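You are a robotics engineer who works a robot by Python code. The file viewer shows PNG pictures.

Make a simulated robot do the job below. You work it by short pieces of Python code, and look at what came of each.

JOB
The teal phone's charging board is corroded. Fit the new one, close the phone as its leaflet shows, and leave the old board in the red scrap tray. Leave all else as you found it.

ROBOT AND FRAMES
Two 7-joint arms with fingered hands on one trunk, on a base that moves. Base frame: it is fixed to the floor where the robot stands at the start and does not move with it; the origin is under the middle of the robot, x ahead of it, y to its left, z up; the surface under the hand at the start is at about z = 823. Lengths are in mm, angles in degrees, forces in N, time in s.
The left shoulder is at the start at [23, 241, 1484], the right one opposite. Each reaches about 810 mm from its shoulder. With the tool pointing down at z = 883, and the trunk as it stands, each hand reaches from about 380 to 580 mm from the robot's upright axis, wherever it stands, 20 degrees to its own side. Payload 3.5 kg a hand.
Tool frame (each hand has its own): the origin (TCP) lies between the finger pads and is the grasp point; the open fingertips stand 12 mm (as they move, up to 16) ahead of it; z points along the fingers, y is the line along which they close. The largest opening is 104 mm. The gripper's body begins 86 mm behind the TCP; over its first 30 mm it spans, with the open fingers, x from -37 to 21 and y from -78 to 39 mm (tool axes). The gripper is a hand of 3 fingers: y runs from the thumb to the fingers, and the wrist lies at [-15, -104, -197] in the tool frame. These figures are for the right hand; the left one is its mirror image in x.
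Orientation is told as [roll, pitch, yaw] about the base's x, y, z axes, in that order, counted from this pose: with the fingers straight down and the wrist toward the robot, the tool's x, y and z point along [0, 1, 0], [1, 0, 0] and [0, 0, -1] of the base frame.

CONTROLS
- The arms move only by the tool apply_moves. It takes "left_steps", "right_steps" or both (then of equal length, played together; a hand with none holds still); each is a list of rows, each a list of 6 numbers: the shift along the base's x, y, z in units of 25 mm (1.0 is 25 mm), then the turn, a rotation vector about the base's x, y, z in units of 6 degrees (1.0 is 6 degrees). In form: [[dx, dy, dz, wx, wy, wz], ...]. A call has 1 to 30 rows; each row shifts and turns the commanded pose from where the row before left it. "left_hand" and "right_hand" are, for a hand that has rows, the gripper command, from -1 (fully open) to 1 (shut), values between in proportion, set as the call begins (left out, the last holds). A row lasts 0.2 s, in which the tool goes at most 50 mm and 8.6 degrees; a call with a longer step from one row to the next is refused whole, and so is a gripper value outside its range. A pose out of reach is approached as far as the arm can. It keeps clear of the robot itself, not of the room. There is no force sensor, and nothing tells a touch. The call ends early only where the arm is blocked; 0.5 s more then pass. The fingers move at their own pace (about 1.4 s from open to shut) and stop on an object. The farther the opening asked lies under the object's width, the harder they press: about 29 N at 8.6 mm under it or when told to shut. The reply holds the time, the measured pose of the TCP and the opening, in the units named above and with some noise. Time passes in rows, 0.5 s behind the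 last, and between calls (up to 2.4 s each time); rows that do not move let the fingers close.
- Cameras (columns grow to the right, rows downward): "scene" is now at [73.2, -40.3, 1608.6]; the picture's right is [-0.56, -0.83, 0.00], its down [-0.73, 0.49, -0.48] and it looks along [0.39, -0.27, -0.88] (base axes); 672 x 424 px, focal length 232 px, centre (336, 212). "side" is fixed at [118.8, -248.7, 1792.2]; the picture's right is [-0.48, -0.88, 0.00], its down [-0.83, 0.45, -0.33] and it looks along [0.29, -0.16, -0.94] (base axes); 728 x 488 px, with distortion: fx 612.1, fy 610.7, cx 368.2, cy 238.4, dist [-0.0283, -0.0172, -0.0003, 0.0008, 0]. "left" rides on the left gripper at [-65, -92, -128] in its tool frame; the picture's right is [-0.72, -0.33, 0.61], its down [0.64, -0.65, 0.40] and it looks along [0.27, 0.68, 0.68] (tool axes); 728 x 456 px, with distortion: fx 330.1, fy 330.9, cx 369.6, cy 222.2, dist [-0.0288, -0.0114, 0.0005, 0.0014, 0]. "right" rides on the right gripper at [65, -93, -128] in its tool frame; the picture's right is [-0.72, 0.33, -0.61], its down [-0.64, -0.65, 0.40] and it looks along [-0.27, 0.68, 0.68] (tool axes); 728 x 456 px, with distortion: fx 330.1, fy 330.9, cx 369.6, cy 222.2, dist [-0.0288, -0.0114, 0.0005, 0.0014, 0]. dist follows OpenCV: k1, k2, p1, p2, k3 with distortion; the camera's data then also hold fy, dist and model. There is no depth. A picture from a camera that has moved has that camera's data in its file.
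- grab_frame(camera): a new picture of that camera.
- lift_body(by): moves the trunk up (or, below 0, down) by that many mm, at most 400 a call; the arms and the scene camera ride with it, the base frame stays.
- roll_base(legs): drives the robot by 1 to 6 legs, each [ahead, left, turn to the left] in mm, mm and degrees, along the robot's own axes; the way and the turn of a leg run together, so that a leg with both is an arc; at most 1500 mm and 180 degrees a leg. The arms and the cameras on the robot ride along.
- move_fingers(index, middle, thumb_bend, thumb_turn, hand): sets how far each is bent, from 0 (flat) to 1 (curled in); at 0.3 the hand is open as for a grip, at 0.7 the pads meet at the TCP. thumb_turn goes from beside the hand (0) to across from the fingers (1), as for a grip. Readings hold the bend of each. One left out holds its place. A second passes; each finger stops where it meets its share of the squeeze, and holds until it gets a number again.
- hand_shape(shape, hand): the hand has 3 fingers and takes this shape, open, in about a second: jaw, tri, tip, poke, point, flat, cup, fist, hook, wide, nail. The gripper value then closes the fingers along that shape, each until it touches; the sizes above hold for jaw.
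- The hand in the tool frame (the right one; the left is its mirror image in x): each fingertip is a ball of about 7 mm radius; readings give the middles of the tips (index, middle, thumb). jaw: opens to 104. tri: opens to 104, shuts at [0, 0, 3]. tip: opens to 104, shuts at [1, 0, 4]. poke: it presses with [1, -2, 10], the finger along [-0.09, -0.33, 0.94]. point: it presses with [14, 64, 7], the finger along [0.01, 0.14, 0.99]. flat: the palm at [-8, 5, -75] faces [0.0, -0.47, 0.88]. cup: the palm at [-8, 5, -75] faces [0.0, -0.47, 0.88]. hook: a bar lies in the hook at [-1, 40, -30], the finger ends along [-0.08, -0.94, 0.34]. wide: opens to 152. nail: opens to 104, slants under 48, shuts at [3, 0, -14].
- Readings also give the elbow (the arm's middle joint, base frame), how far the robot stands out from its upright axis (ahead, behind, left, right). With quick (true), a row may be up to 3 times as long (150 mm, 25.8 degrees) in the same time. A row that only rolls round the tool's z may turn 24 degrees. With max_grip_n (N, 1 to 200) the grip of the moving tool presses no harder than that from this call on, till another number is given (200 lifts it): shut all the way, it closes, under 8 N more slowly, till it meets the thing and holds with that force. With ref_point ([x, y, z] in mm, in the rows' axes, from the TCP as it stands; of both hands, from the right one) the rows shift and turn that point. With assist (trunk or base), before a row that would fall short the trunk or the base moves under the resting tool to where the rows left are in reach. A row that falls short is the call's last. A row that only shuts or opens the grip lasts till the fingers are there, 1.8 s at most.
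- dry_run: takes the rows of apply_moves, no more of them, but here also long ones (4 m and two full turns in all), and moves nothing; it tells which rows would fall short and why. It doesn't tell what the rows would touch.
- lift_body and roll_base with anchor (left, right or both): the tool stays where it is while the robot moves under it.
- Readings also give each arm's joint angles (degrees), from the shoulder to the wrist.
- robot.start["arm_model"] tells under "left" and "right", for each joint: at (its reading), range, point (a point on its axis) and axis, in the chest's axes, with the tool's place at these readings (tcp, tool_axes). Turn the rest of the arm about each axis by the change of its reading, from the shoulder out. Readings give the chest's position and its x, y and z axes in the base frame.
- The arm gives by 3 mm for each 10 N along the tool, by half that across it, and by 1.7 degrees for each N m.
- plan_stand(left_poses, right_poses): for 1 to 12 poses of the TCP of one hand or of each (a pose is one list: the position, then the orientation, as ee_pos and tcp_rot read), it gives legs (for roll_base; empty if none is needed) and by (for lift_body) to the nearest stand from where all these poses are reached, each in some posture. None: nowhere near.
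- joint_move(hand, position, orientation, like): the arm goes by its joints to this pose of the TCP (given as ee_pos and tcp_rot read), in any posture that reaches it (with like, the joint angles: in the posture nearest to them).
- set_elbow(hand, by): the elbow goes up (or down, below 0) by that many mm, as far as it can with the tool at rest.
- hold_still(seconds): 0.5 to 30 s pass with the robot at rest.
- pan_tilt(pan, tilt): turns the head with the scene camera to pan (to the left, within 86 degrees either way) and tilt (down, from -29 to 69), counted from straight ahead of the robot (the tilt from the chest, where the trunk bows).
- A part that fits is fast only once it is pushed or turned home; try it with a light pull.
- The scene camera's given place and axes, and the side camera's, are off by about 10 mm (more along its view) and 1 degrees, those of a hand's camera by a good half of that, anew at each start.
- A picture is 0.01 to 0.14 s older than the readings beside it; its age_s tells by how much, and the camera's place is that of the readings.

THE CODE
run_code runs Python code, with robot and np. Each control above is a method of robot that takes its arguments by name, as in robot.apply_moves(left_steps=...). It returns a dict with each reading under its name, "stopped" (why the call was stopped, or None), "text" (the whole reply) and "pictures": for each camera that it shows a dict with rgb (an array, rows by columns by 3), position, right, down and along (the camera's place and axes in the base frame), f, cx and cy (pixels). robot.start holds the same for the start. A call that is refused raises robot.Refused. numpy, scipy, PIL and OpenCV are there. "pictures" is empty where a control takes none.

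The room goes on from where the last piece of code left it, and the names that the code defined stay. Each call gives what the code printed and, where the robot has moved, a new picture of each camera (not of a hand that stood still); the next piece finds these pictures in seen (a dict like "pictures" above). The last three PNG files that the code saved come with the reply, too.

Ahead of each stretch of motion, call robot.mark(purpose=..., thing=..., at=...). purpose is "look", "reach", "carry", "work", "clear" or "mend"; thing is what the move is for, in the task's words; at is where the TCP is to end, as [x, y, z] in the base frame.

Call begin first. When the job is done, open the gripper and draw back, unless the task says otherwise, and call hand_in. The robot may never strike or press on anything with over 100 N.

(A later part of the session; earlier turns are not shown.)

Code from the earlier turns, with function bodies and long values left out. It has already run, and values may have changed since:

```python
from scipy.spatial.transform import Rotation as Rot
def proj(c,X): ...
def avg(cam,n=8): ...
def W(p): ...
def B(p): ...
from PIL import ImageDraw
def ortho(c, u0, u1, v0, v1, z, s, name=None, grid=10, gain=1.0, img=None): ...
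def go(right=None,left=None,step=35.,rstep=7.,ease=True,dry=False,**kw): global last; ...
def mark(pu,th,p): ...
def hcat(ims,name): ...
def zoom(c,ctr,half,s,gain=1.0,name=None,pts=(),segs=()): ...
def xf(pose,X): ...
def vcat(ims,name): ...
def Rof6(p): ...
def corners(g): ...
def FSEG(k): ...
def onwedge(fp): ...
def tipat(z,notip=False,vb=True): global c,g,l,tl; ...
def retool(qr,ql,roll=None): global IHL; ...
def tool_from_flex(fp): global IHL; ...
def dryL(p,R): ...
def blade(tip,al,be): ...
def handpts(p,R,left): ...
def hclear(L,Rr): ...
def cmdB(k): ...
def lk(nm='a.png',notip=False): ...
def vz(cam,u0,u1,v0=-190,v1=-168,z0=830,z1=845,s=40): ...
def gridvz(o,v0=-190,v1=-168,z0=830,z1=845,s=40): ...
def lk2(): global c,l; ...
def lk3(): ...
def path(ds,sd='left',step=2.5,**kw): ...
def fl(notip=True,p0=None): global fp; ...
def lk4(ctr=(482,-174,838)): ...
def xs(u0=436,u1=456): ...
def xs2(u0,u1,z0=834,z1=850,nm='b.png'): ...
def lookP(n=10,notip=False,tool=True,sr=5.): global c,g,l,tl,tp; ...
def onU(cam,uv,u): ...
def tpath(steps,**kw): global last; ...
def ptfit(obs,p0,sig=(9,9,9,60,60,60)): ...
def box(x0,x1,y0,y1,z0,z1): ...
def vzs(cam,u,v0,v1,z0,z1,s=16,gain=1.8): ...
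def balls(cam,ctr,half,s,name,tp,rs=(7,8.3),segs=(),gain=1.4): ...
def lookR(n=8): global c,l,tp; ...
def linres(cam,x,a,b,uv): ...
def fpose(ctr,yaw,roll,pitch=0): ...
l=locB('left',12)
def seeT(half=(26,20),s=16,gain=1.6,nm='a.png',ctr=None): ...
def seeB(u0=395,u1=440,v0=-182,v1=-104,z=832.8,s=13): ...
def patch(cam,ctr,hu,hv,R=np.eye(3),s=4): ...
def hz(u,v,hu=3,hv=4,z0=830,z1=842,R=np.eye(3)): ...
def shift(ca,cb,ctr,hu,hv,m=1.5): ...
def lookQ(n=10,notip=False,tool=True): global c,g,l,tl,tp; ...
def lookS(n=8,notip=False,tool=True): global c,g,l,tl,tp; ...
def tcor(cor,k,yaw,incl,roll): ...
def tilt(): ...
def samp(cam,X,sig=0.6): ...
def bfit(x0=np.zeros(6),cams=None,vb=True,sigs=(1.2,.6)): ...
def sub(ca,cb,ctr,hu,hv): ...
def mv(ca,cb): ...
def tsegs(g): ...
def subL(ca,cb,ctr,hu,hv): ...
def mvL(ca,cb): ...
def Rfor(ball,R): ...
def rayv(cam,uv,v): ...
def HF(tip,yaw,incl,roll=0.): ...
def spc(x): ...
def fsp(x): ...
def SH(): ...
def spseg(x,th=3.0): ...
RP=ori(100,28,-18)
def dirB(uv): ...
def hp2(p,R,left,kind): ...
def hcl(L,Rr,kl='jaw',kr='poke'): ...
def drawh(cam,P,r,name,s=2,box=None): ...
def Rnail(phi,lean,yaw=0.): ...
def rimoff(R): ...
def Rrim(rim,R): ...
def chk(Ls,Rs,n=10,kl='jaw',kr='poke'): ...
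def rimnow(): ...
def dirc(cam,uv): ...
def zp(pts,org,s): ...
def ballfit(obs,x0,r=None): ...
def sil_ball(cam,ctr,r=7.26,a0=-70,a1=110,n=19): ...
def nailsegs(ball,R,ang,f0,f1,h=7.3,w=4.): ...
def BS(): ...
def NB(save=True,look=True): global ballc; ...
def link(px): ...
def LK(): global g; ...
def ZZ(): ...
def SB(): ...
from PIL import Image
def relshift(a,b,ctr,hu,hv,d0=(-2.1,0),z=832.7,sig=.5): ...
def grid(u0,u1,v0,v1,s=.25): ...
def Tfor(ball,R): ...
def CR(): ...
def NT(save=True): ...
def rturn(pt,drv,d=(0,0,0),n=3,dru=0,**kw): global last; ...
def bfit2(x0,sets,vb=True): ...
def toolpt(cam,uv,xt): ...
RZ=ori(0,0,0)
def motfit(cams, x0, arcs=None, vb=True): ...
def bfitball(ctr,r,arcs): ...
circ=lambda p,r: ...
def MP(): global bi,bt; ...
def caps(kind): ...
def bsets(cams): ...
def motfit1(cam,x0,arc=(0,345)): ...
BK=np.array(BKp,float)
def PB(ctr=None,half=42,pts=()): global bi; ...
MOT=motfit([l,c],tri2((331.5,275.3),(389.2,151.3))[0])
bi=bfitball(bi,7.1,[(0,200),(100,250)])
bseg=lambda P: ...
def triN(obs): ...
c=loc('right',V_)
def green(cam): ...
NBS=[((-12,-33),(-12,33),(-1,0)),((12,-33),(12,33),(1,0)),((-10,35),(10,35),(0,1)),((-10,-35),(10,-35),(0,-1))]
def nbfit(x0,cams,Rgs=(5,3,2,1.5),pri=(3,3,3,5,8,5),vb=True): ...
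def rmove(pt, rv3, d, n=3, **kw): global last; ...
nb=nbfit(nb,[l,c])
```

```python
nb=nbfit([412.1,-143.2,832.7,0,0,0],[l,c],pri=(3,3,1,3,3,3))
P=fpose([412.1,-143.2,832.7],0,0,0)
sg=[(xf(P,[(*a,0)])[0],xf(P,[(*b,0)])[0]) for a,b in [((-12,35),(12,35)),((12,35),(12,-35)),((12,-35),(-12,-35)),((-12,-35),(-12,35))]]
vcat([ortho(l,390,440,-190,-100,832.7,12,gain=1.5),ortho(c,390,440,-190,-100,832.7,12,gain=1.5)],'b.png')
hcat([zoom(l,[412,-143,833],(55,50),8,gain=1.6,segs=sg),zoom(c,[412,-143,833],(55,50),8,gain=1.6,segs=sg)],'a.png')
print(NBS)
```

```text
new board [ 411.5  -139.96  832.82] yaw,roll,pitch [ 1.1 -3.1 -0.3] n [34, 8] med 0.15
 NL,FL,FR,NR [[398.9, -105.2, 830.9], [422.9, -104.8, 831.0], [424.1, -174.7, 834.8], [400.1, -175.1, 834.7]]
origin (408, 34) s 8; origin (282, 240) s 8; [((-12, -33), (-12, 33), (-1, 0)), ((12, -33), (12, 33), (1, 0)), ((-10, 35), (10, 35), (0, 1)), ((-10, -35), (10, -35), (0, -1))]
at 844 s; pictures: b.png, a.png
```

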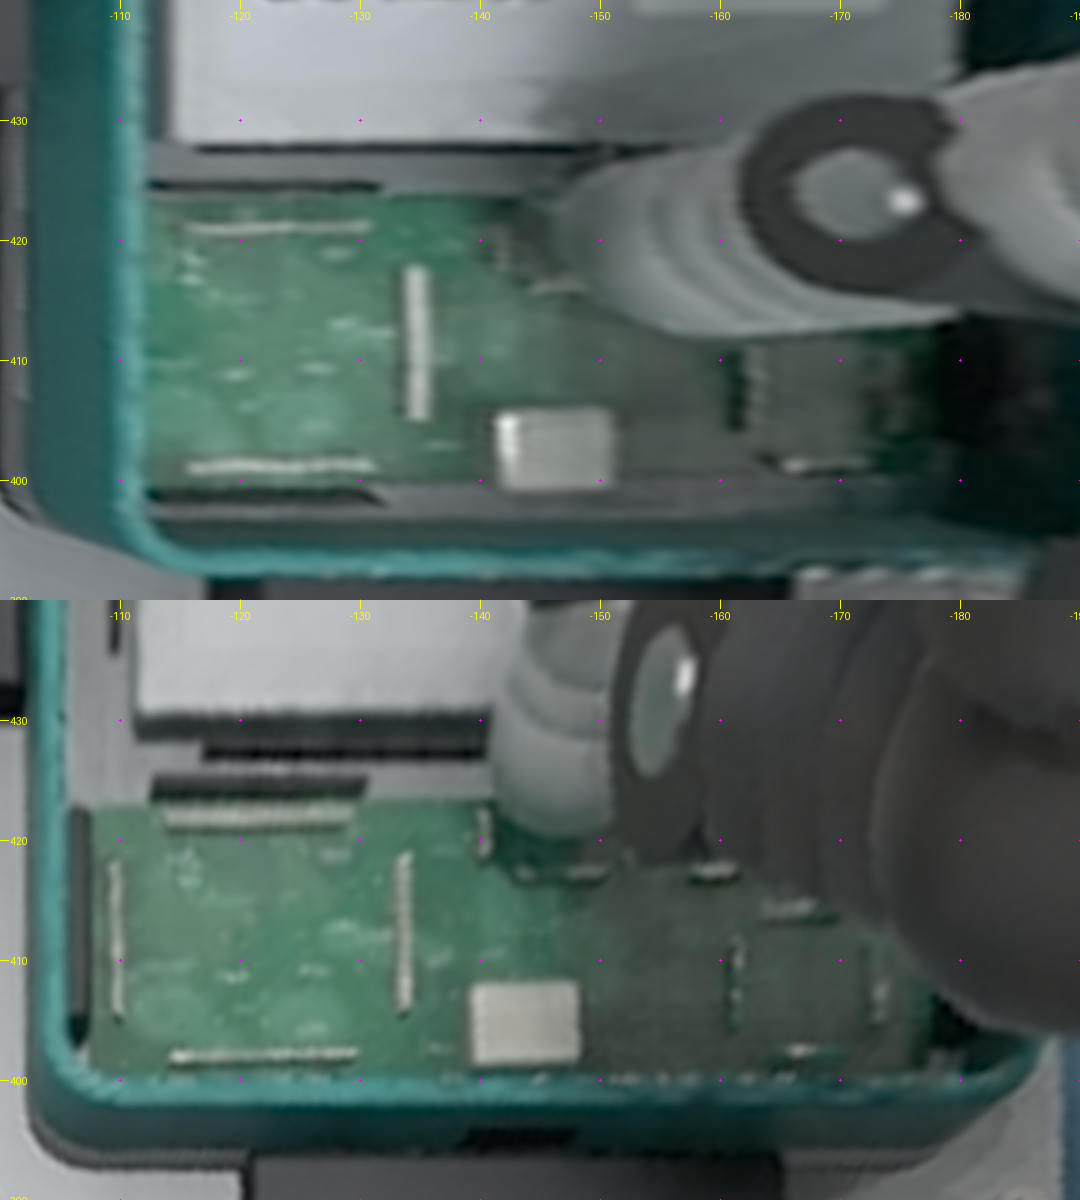

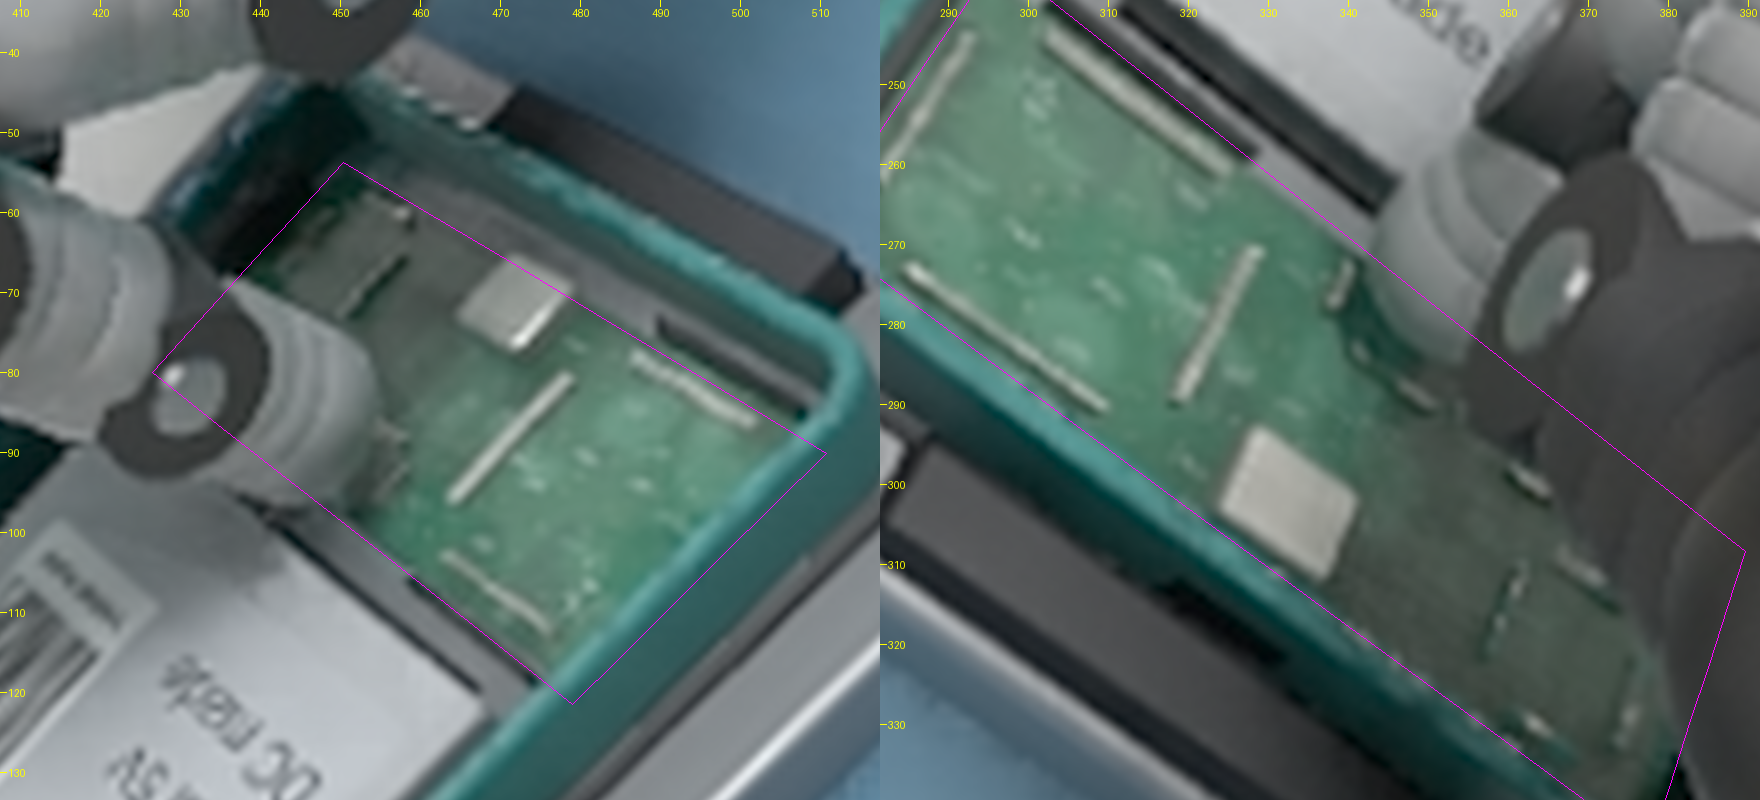

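```python
P_,r_=hp2(*Rfor([412.5,-143.5,839.8],RZ),False,'poke')
o=np.argsort(P_[:,2]-r_)[:10]; print(np.c_[P_[o],r_[o]].round(1))
print(MOT)
print(Rot.from_matrix(RP).as_rotvec(), RP.round(2))
```

```text
[[ 411.6 -142.7  840.1    7.5]
 [ 413.6 -142.1  844.9    7.9]
 [ 415.6 -141.6  849.8    8.2]
 [ 417.6 -141.   854.6    8.6]
 [ 419.6 -140.5  859.4    9. ]
 [ 419.6 -140.5  859.4    9. ]
 [ 424.3 -139.3  866.2    9.5]
 [ 429.1 -138.2  872.9   10. ]
 [ 390.6 -130.   873.4    8.5]
 [ 429.6 -162.   876.4   10. ]]
[ 491.79 -165.63  839.71]
[-0.24  2.7   0.64] [[-0.92 -0.24  0.3 ]
 [-0.08  0.88  0.46]
 [-0.37  0.4  -0.84]]
at 844 s; pictures: none, as the robot has not moved
```

```python
BK0=np.array(BK,float); BK=BK0+[1.0,-1.0,-0.3]
bt=np.array([413.,-143.5,839.8])
mark('work','new charging board',Rfor(bt,RZ)[0])
go(right=[Rfor([419,-144.5,843.2],RZ),Rfor(bt+[0,0,2],RZ),Rfor(bt+[0,0,-2.8],RZ)],step=2.5,ease=False)
PB(ctr=[412,-143,834],half=55)
```

```text
right t 846.1 bench [ 415.91 -143.83  842.6 ] [ 0.2  -0.5  -0.18] w 0.0 tips [[2.0, -1.6, 2.1], [-9.1, -3.9, -47.0], [6.1, -4.2, -41.6]] bend [0.71, 0.93, 1.0, 1.0] stop None []
R [ 415.13 -144.73  843.27] idx [ 413.56 -142.71  841.16] th [ 410.63 -138.66  884.84] | L [520.54 -40.78 867.71] -cmd [ 0.54 -0.78 -0.29] model [433.02 -42.01 857.64]
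ball(model) [ 415.08 -142.26  839.95] read [ 413.6 -142.7  841.2] R-cmd [2.04 1.23 2.95]
origin (408, 28) s 7.2727272727272725; origin (294, 225) s 7.2727272727272725;
at 846 s; pictures: scene, right, side, a.png
```

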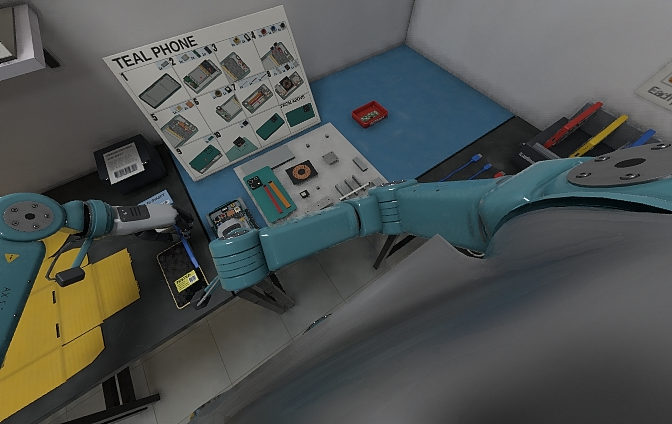

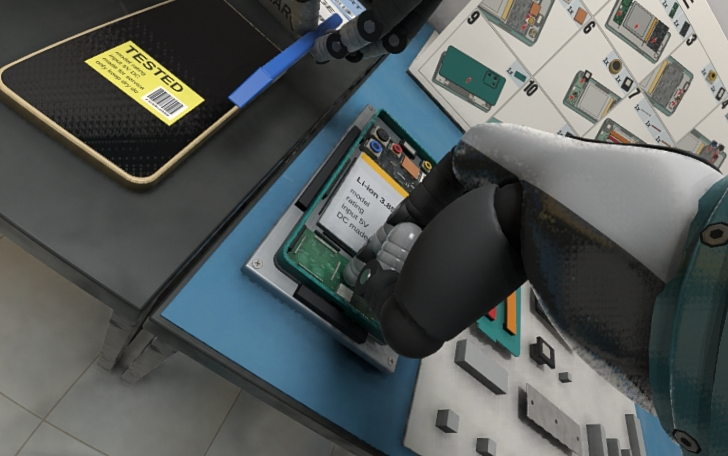

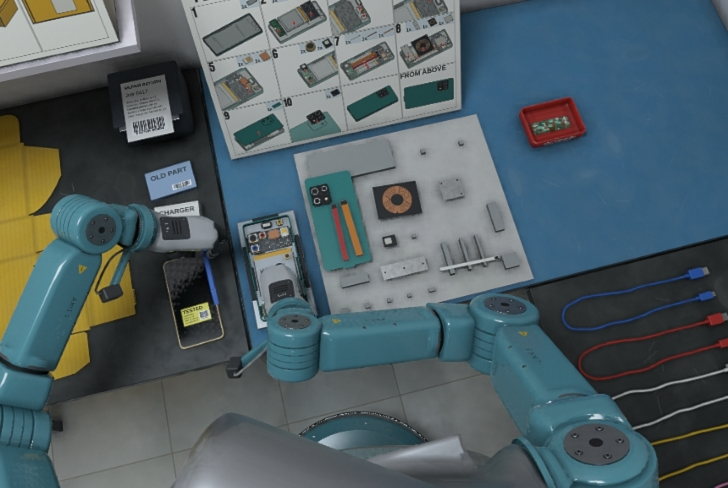

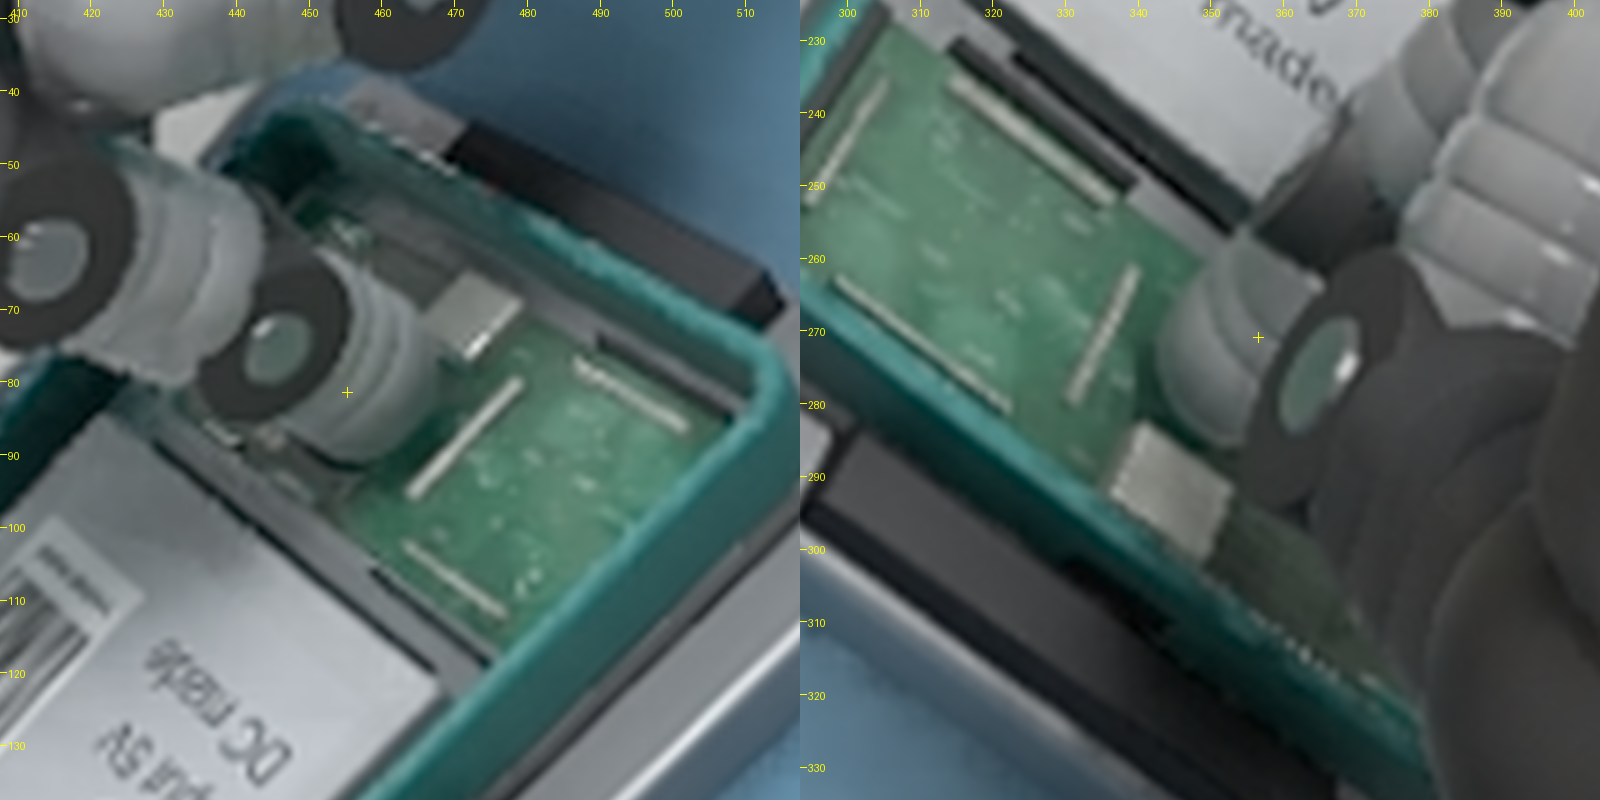

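```python
vcat([ortho(l,390,440,-190,-100,832.7,12,gain=1.5),ortho(c,390,440,-190,-100,832.7,12,gain=1.5)],'b.png')
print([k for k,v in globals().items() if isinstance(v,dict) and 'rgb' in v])
```

```text
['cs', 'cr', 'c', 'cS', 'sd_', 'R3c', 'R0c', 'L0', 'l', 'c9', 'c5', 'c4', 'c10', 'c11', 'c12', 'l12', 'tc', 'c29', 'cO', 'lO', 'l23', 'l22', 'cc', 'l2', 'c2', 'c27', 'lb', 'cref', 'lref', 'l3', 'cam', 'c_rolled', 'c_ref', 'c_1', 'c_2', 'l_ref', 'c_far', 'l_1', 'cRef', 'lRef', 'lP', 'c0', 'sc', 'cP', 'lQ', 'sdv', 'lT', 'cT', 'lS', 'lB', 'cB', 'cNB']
at 846 s; pictures: b.png
```

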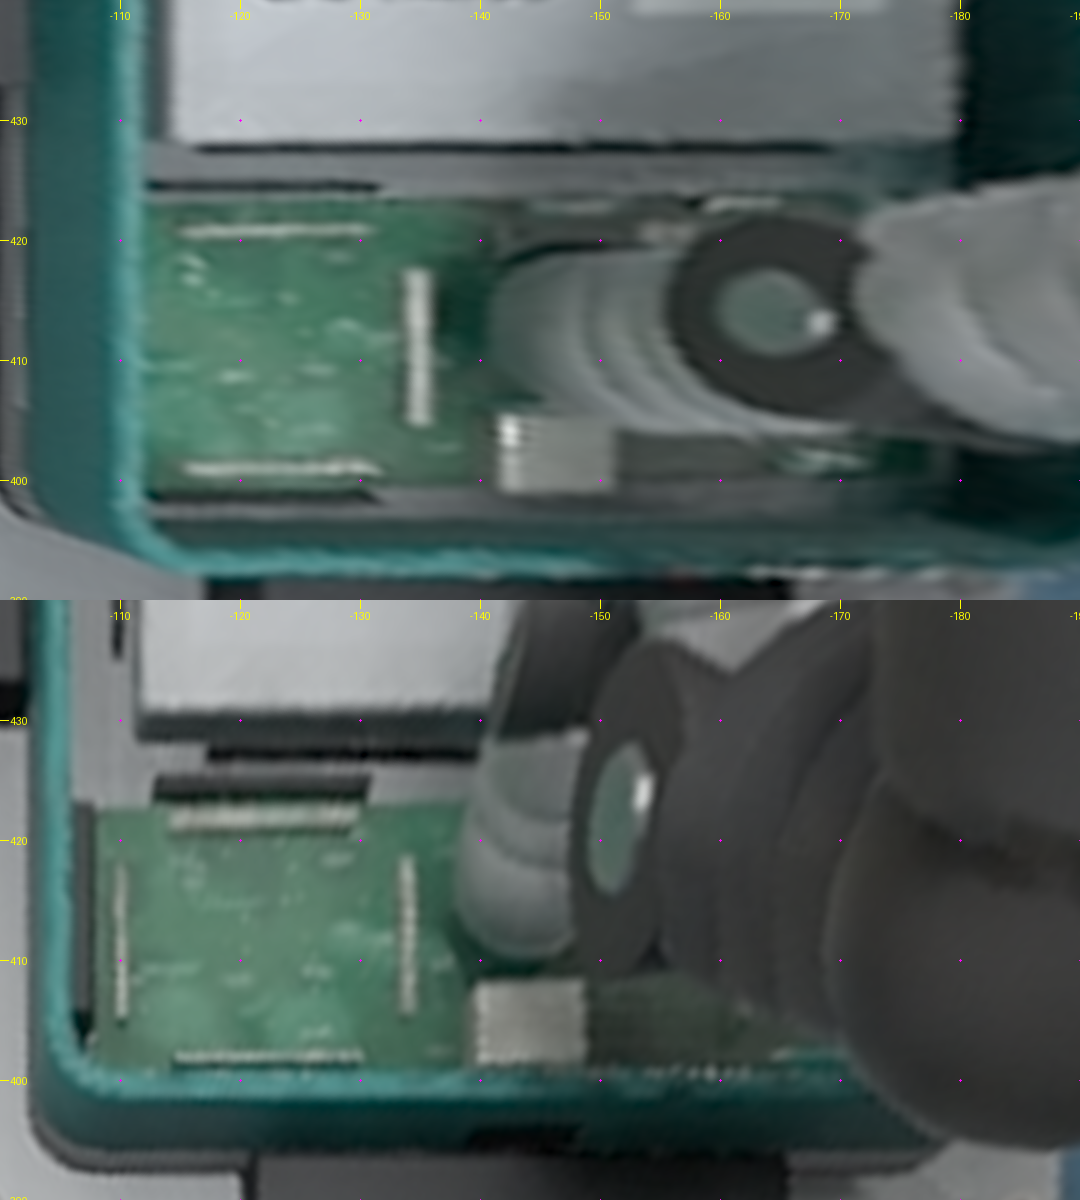

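```python
ims=[]
for k in ['c_ref','cRef','cP','cT','lRef','lP']:
    cam=globals()[k]
    try:
        im=ortho(cam,392,432,-188,-100,832.7,8,gain=1.5); ImageDraw.Draw(im).text((300,30),k,fill=(255,0,0)); ims.append(im)
    except Exception as e: print(k,e)
im=ortho(c,392,432,-188,-100,832.7,8,gain=1.5); ims.append(im); im=ortho(l,392,432,-188,-100,832.7,8,gain=1.5); ims.append(im)
A=[np.array(i) for i in ims]
Image.fromarray(np.vstack([np.hstack(A[i:i+2]) for i in range(0,len(A)-1,2)])).save('a.png')
```

```text
at 846 s; pictures: a.png
```

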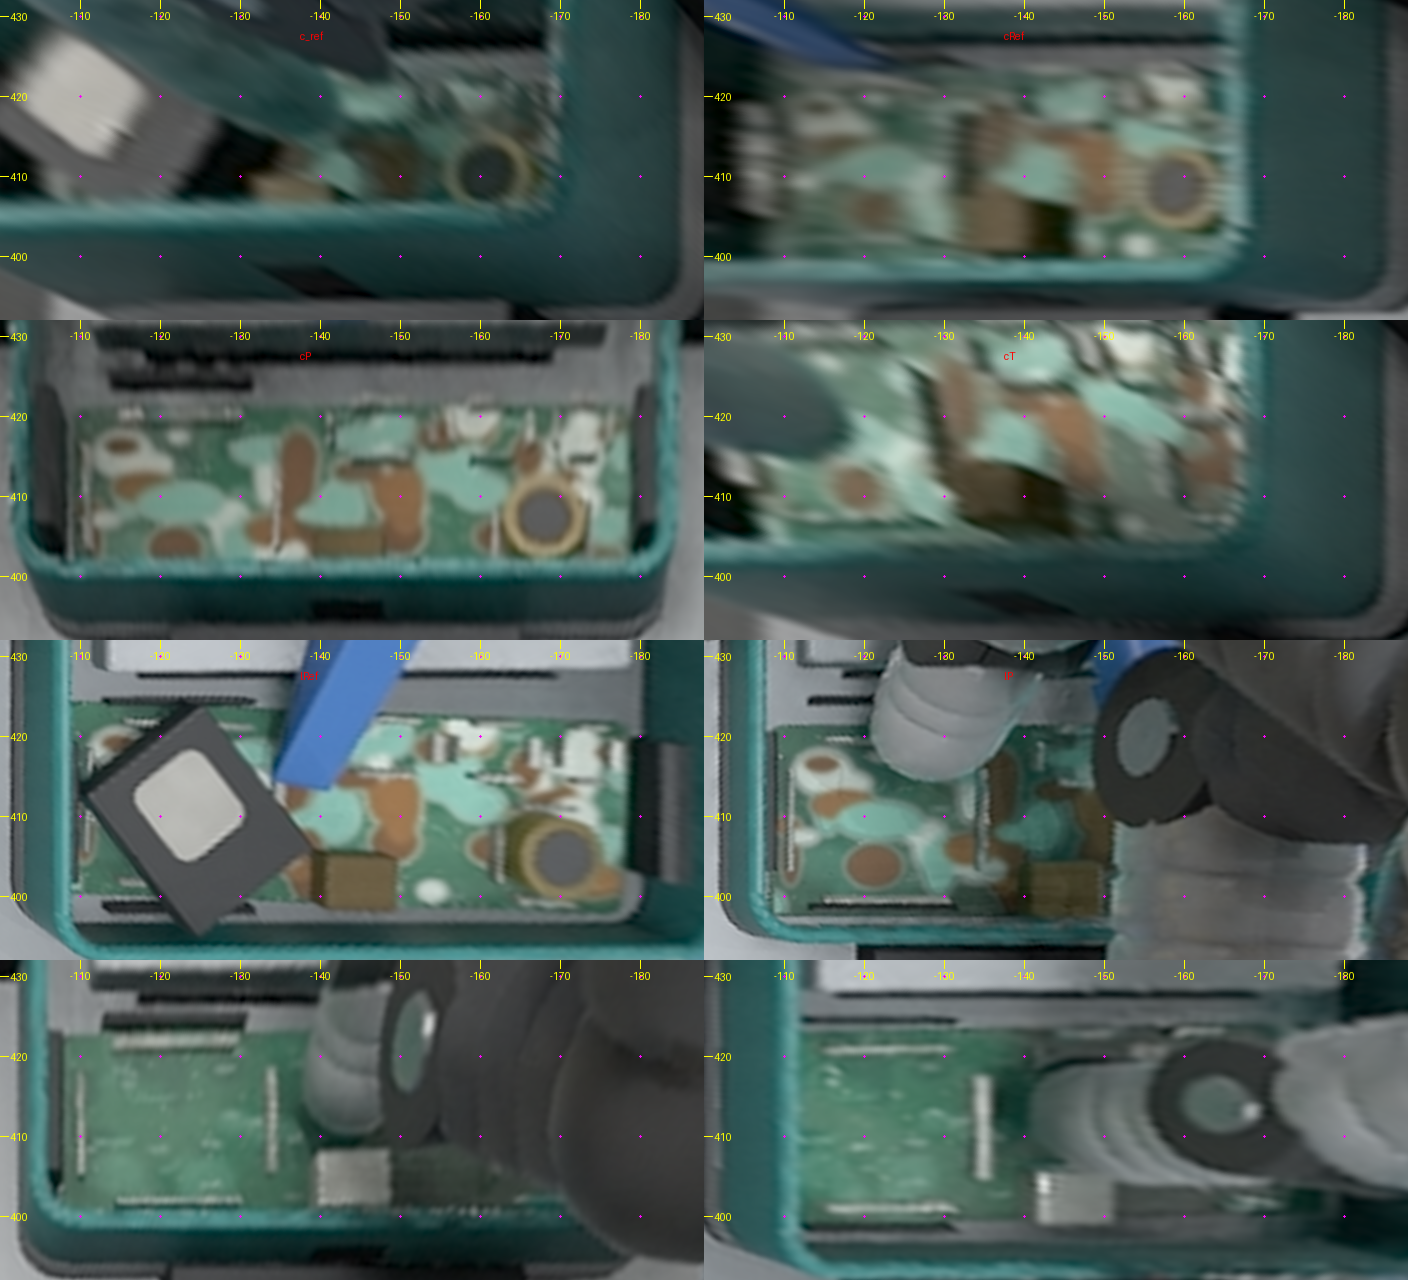

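```python
BK=BK0.copy()
t1=Rfor([416,-145,849],RZ); t2=Rfor([494,-165.8,850],RZ)
chk([cmdB('left')]*3,[cmdB('right'),t1,t2],5)
mark('reach','vibration motor',t2[0])
go(right=[t1,t2],step=25)
PB(ctr=[492,-165.6,839],half=40)
MOT=motfit([l,c],MOT)
```

```text
[(69, 829, 856), (68, 832, 856), (68, 835, 856), (67, 838, 856), (67, 841, 856), (67, 841, 856), (60, 842, 856), (57, 842, 856), (59, 842, 856), (64, 842, 856)]
right t 847.7 bench [ 494.17 -165.95  851.3 ] [-0.   -0.1  -0.28] w 0.0 tips [[2.4, -0.1, 3.6], [-9.1, -3.9, -47.0], [6.1, -4.2, -41.6]] bend [0.71, 0.93, 1.0, 1.0] stop None []
R [ 493.24 -166.79  852.32] idx [ 493.16 -164.39  848.72] th [ 488.93 -160.64  893.91] | L [520.62 -40.38 868.22] -cmd [ 0.62 -0.38  0.22] model [433.1  -41.61 858.1 ]
ball(model) [ 494.17 -165.33  848.71] read [ 493.2 -164.4  848.7] R-cmd [ 0.15  0.47 -1.3 ]
origin (326, 112) s 10.0; origin (307, 240) s 10.0; motor [ 490.5  -165.08  839.8 ] r_dark 3.27 med 0.16
at 848 s; pictures: scene, right, side, a.png
```

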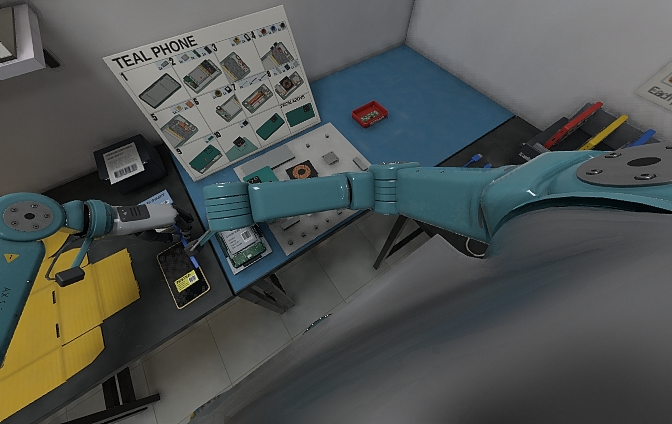

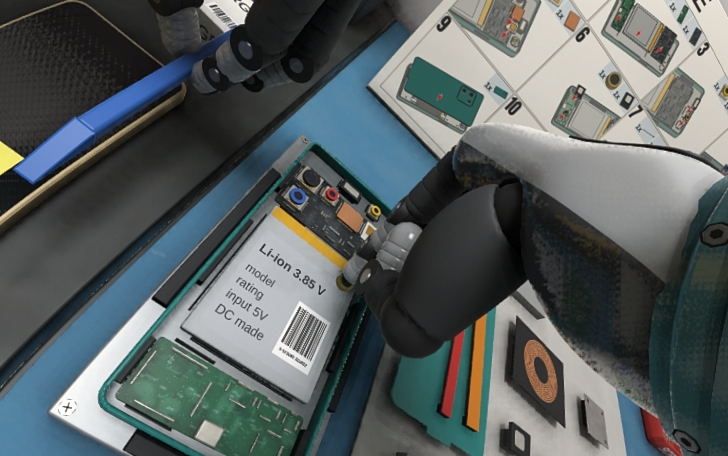

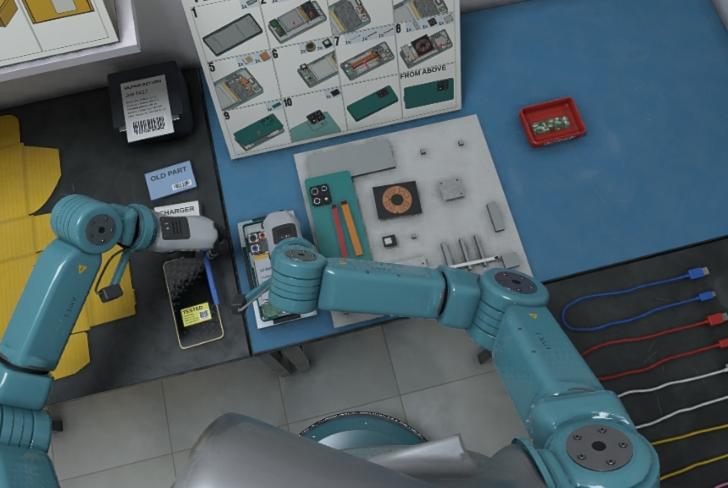

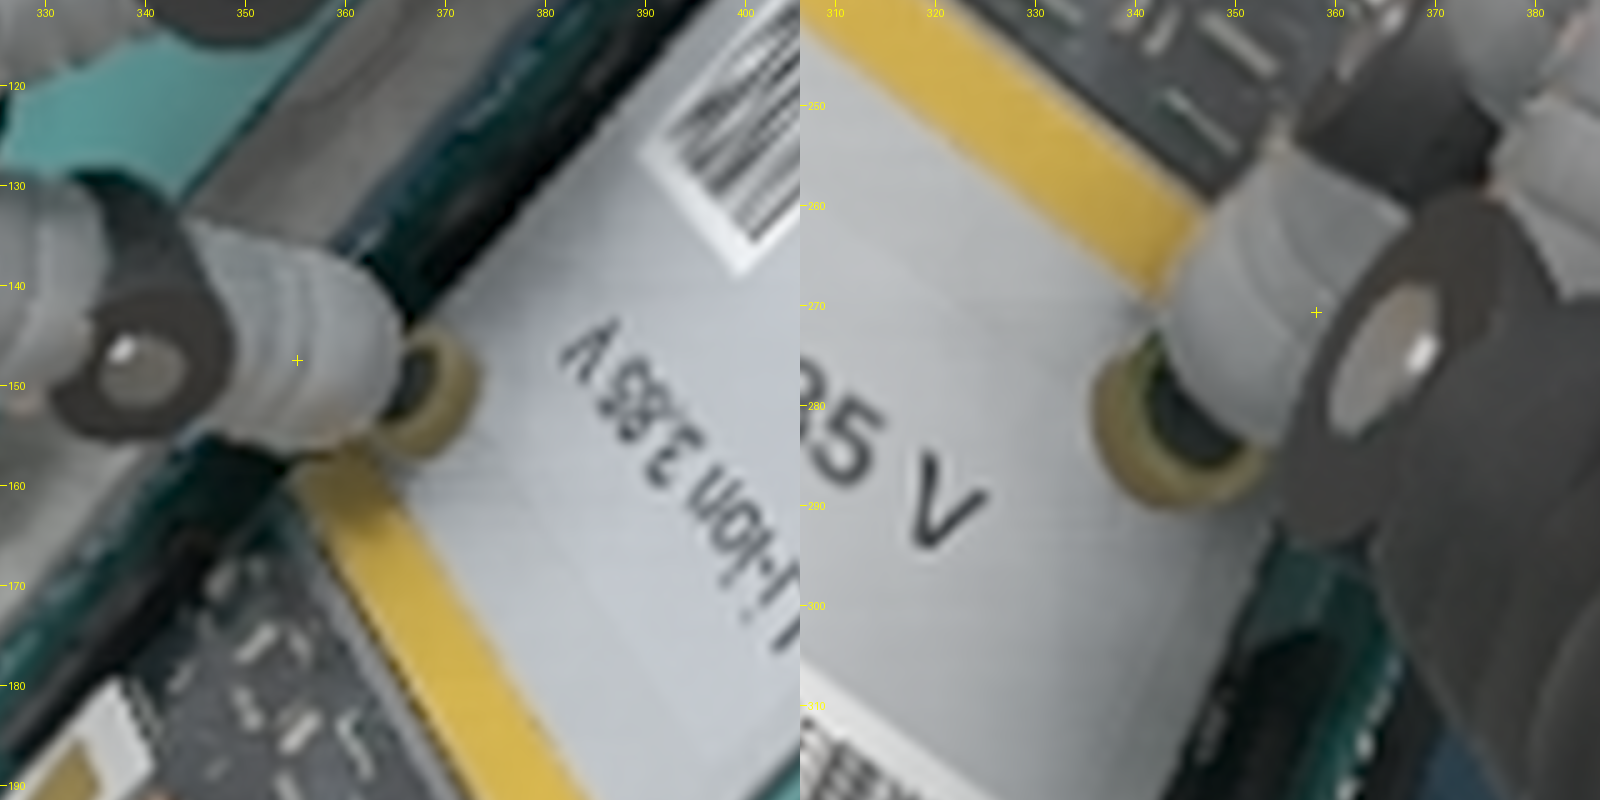

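```python
cBD,lBD=c,l
vcat([ortho(c,394,432,-184,-102,833.9,16,gain=1.4,grid=5),ortho(l,394,432,-184,-102,833.9,16,gain=1.8,grid=5)],'b.png')
print(B(c['position']),B(l['position']))
```

```text
[ 390.14 -104.57  982.58] [446.    44.07 984.8 ]
at 848 s; pictures: b.png
```

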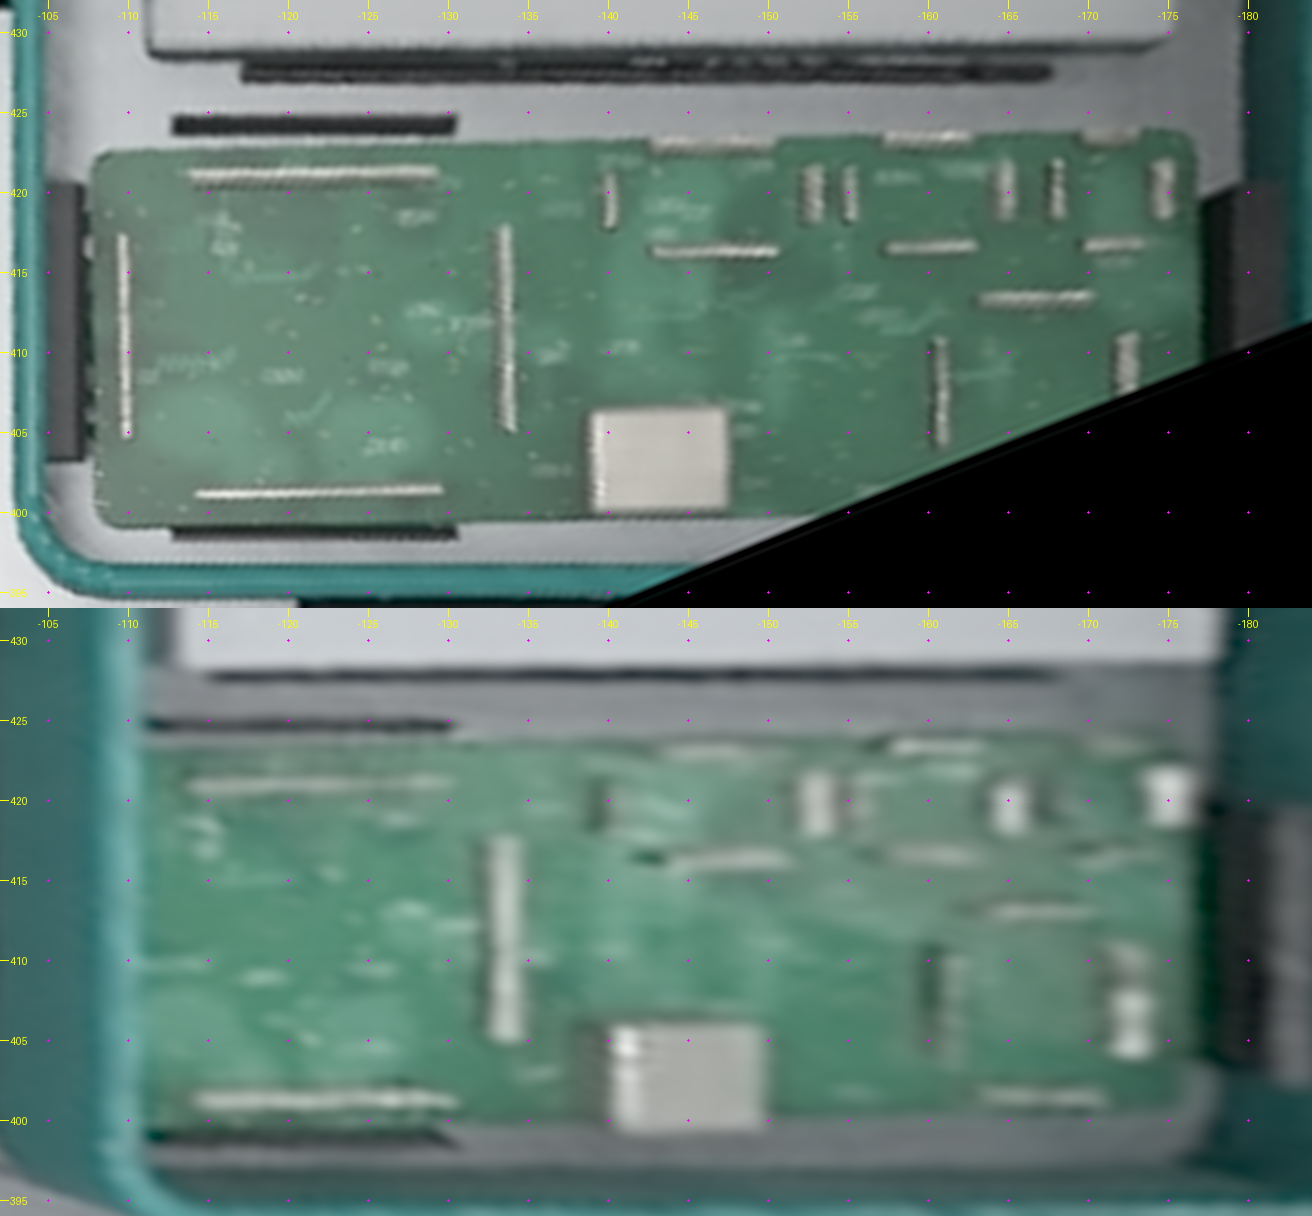

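```python
import glob,os
print([ (f,os.path.getsize(f)//1000) for f in glob.glob('*.png')])
for k in ['cs','cr','R3c','R0c','L0','c9','c5','c4','c10','c11','c12','c29','cO','c2','c27','cref','c_far','c0','cNB','cB']:
    cam=globals()[k]
    try:
        uv=proj(cam,W(np.array([760,-330,830.]))); print(k,B(cam['position']).round(0),uv.round(0),cam['rgb'].shape,end=' | ')
    except Exception as e: print(k,'err')
sv=avg('side',10)
zoom(sv,(335,80),(135,85),6,gain=1.1,name='a.png')
```

```text
[('a.png', 745), ('c.png', 864), ('b.png', 956)]
cs [ 178. -210. 1792.] [355. 103.] (488, 728, 3) | cr [ 370. -270. 1180.] [380. 226.] (456, 728, 3) | R3c [ 336. -355. 1115.] [448. 261.] (456, 728, 3) | R0c [ 363. -275. 1181.] [377. 223.] (456, 728, 3) | L0 [ 217.  -53. 1127.] [ 613. -103.] (456, 728, 3) | c9 [ 426. -246.  973.] [ 713. 1023.] (456, 728, 3) | c5 [ 420. -241.  975.] [650. 953.] (456, 728, 3) | c4 [ 421. -247. 1001.] [593. 876.] (456, 728, 3) | c10 [ 426. -242.  976.] [ 693. 1003.] (456, 728, 3) | c11 [ 428. -244.  983.] [672. 968.] (456, 728, 3) | c12 [ 420. -243.  993.] [610. 909.] (456, 728, 3) | c29 [ 265. -259. 1007.] [473. 130.] (456, 728, 3) | cO [ 263. -258. 1007.] [473. 130.] (456, 728, 3) | c2 [339. -87. 971.] [556. 159.] (456, 728, 3) | c27 [ 291. -304.  950.] [445.  42.] (456, 728, 3) | cref [ 336. -278.  931.] [719. 938.] (456, 728, 3) | c_far [ 360. -408.  983.] [597. 487.] (456, 728, 3) | c0 [348. -93. 961.] [543. 188.] (456, 728, 3) | cNB [ 369. -336.  975.] [395.  41.] (456, 728, 3) | cB [ 309. -139.  981.] [508. 175.] (456, 728, 3) | origin (200, -5) s 6;
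at 848 s; pictures: a.png
```

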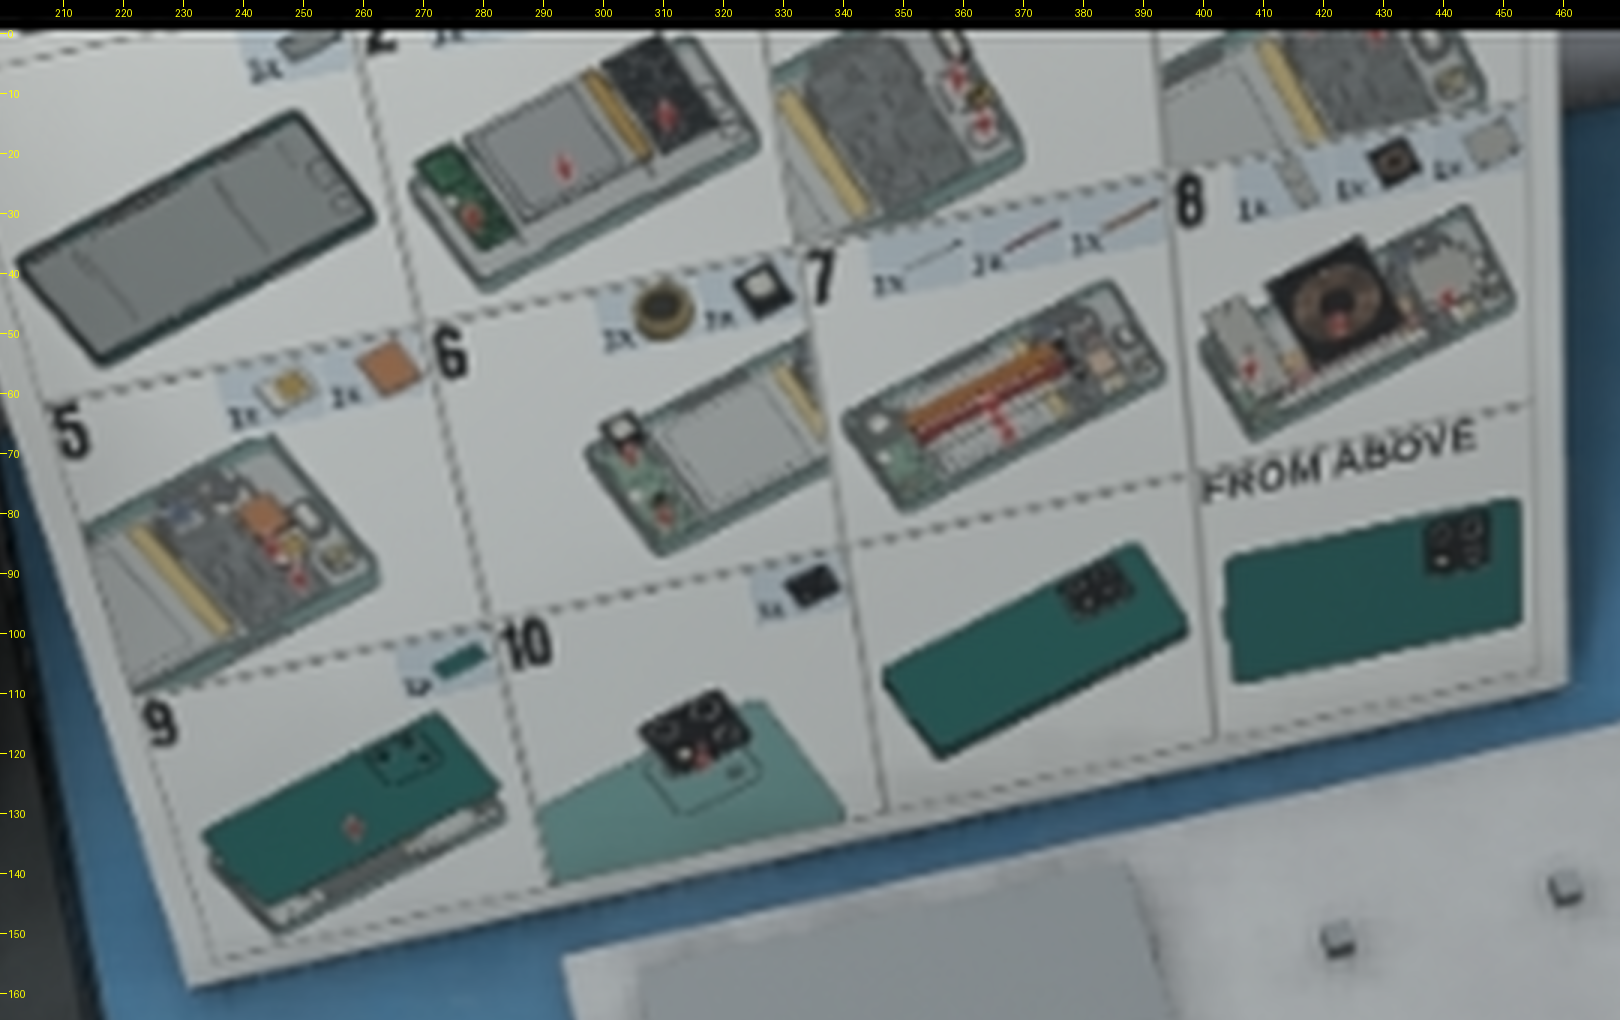

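```python
mark('carry','vibration motor',[438,-168.5,849])
path([(-1.5,0,-1.5),(0,0,-2.8),(-3,-0.1,0)],sd='right',step=1.5)
path([(-50,-1.2,-0.3)],sd='right',step=8)
PB(ctr=[434,-166.6,838],half=40)
MOT=motfit([l,c],[bi[0]-2,bi[1],839.6])
```

```text
right t 849.3 bench [ 489.29 -165.89  848.3 ] [-0.   -0.2  -0.28] w 0.0 tips [[1.3, -0.6, 2.9], [-9.1, -3.9, -47.0], [6.1, -4.2, -41.6]] bend [0.71, 0.93, 1.0, 1.0] stop None []
right t 851.1 bench [ 440.17 -165.96  848.8 ] [-0.   -0.2  -0.28] w 0.0 tips [[2.6, 1.9, 2.8], [-9.1, -3.9, -47.0], [6.1, -4.2, -41.6]] bend [0.7, 0.93, 1.0, 1.0] stop None []
R [ 439.64 -166.06  850.17] idx [ 441.56 -163.47  847.37] th [ 435.3  -159.87  891.74] | L [520.46 -40.42 868.16] -cmd [ 0.46 -0.42  0.16] model [432.94 -41.65 858.06]
ball(model) [ 440.57 -164.61  846.55] read [ 441.6 -163.5  847.4] R-cmd [1.05 2.5  1.15]
origin (380, 52) s 10.0; origin (308, 247) s 10.0; motor [ 437.16 -163.8   840.21] r_dark 3.59 med 0.38
at 852 s; pictures: scene, right, side, a.png
```

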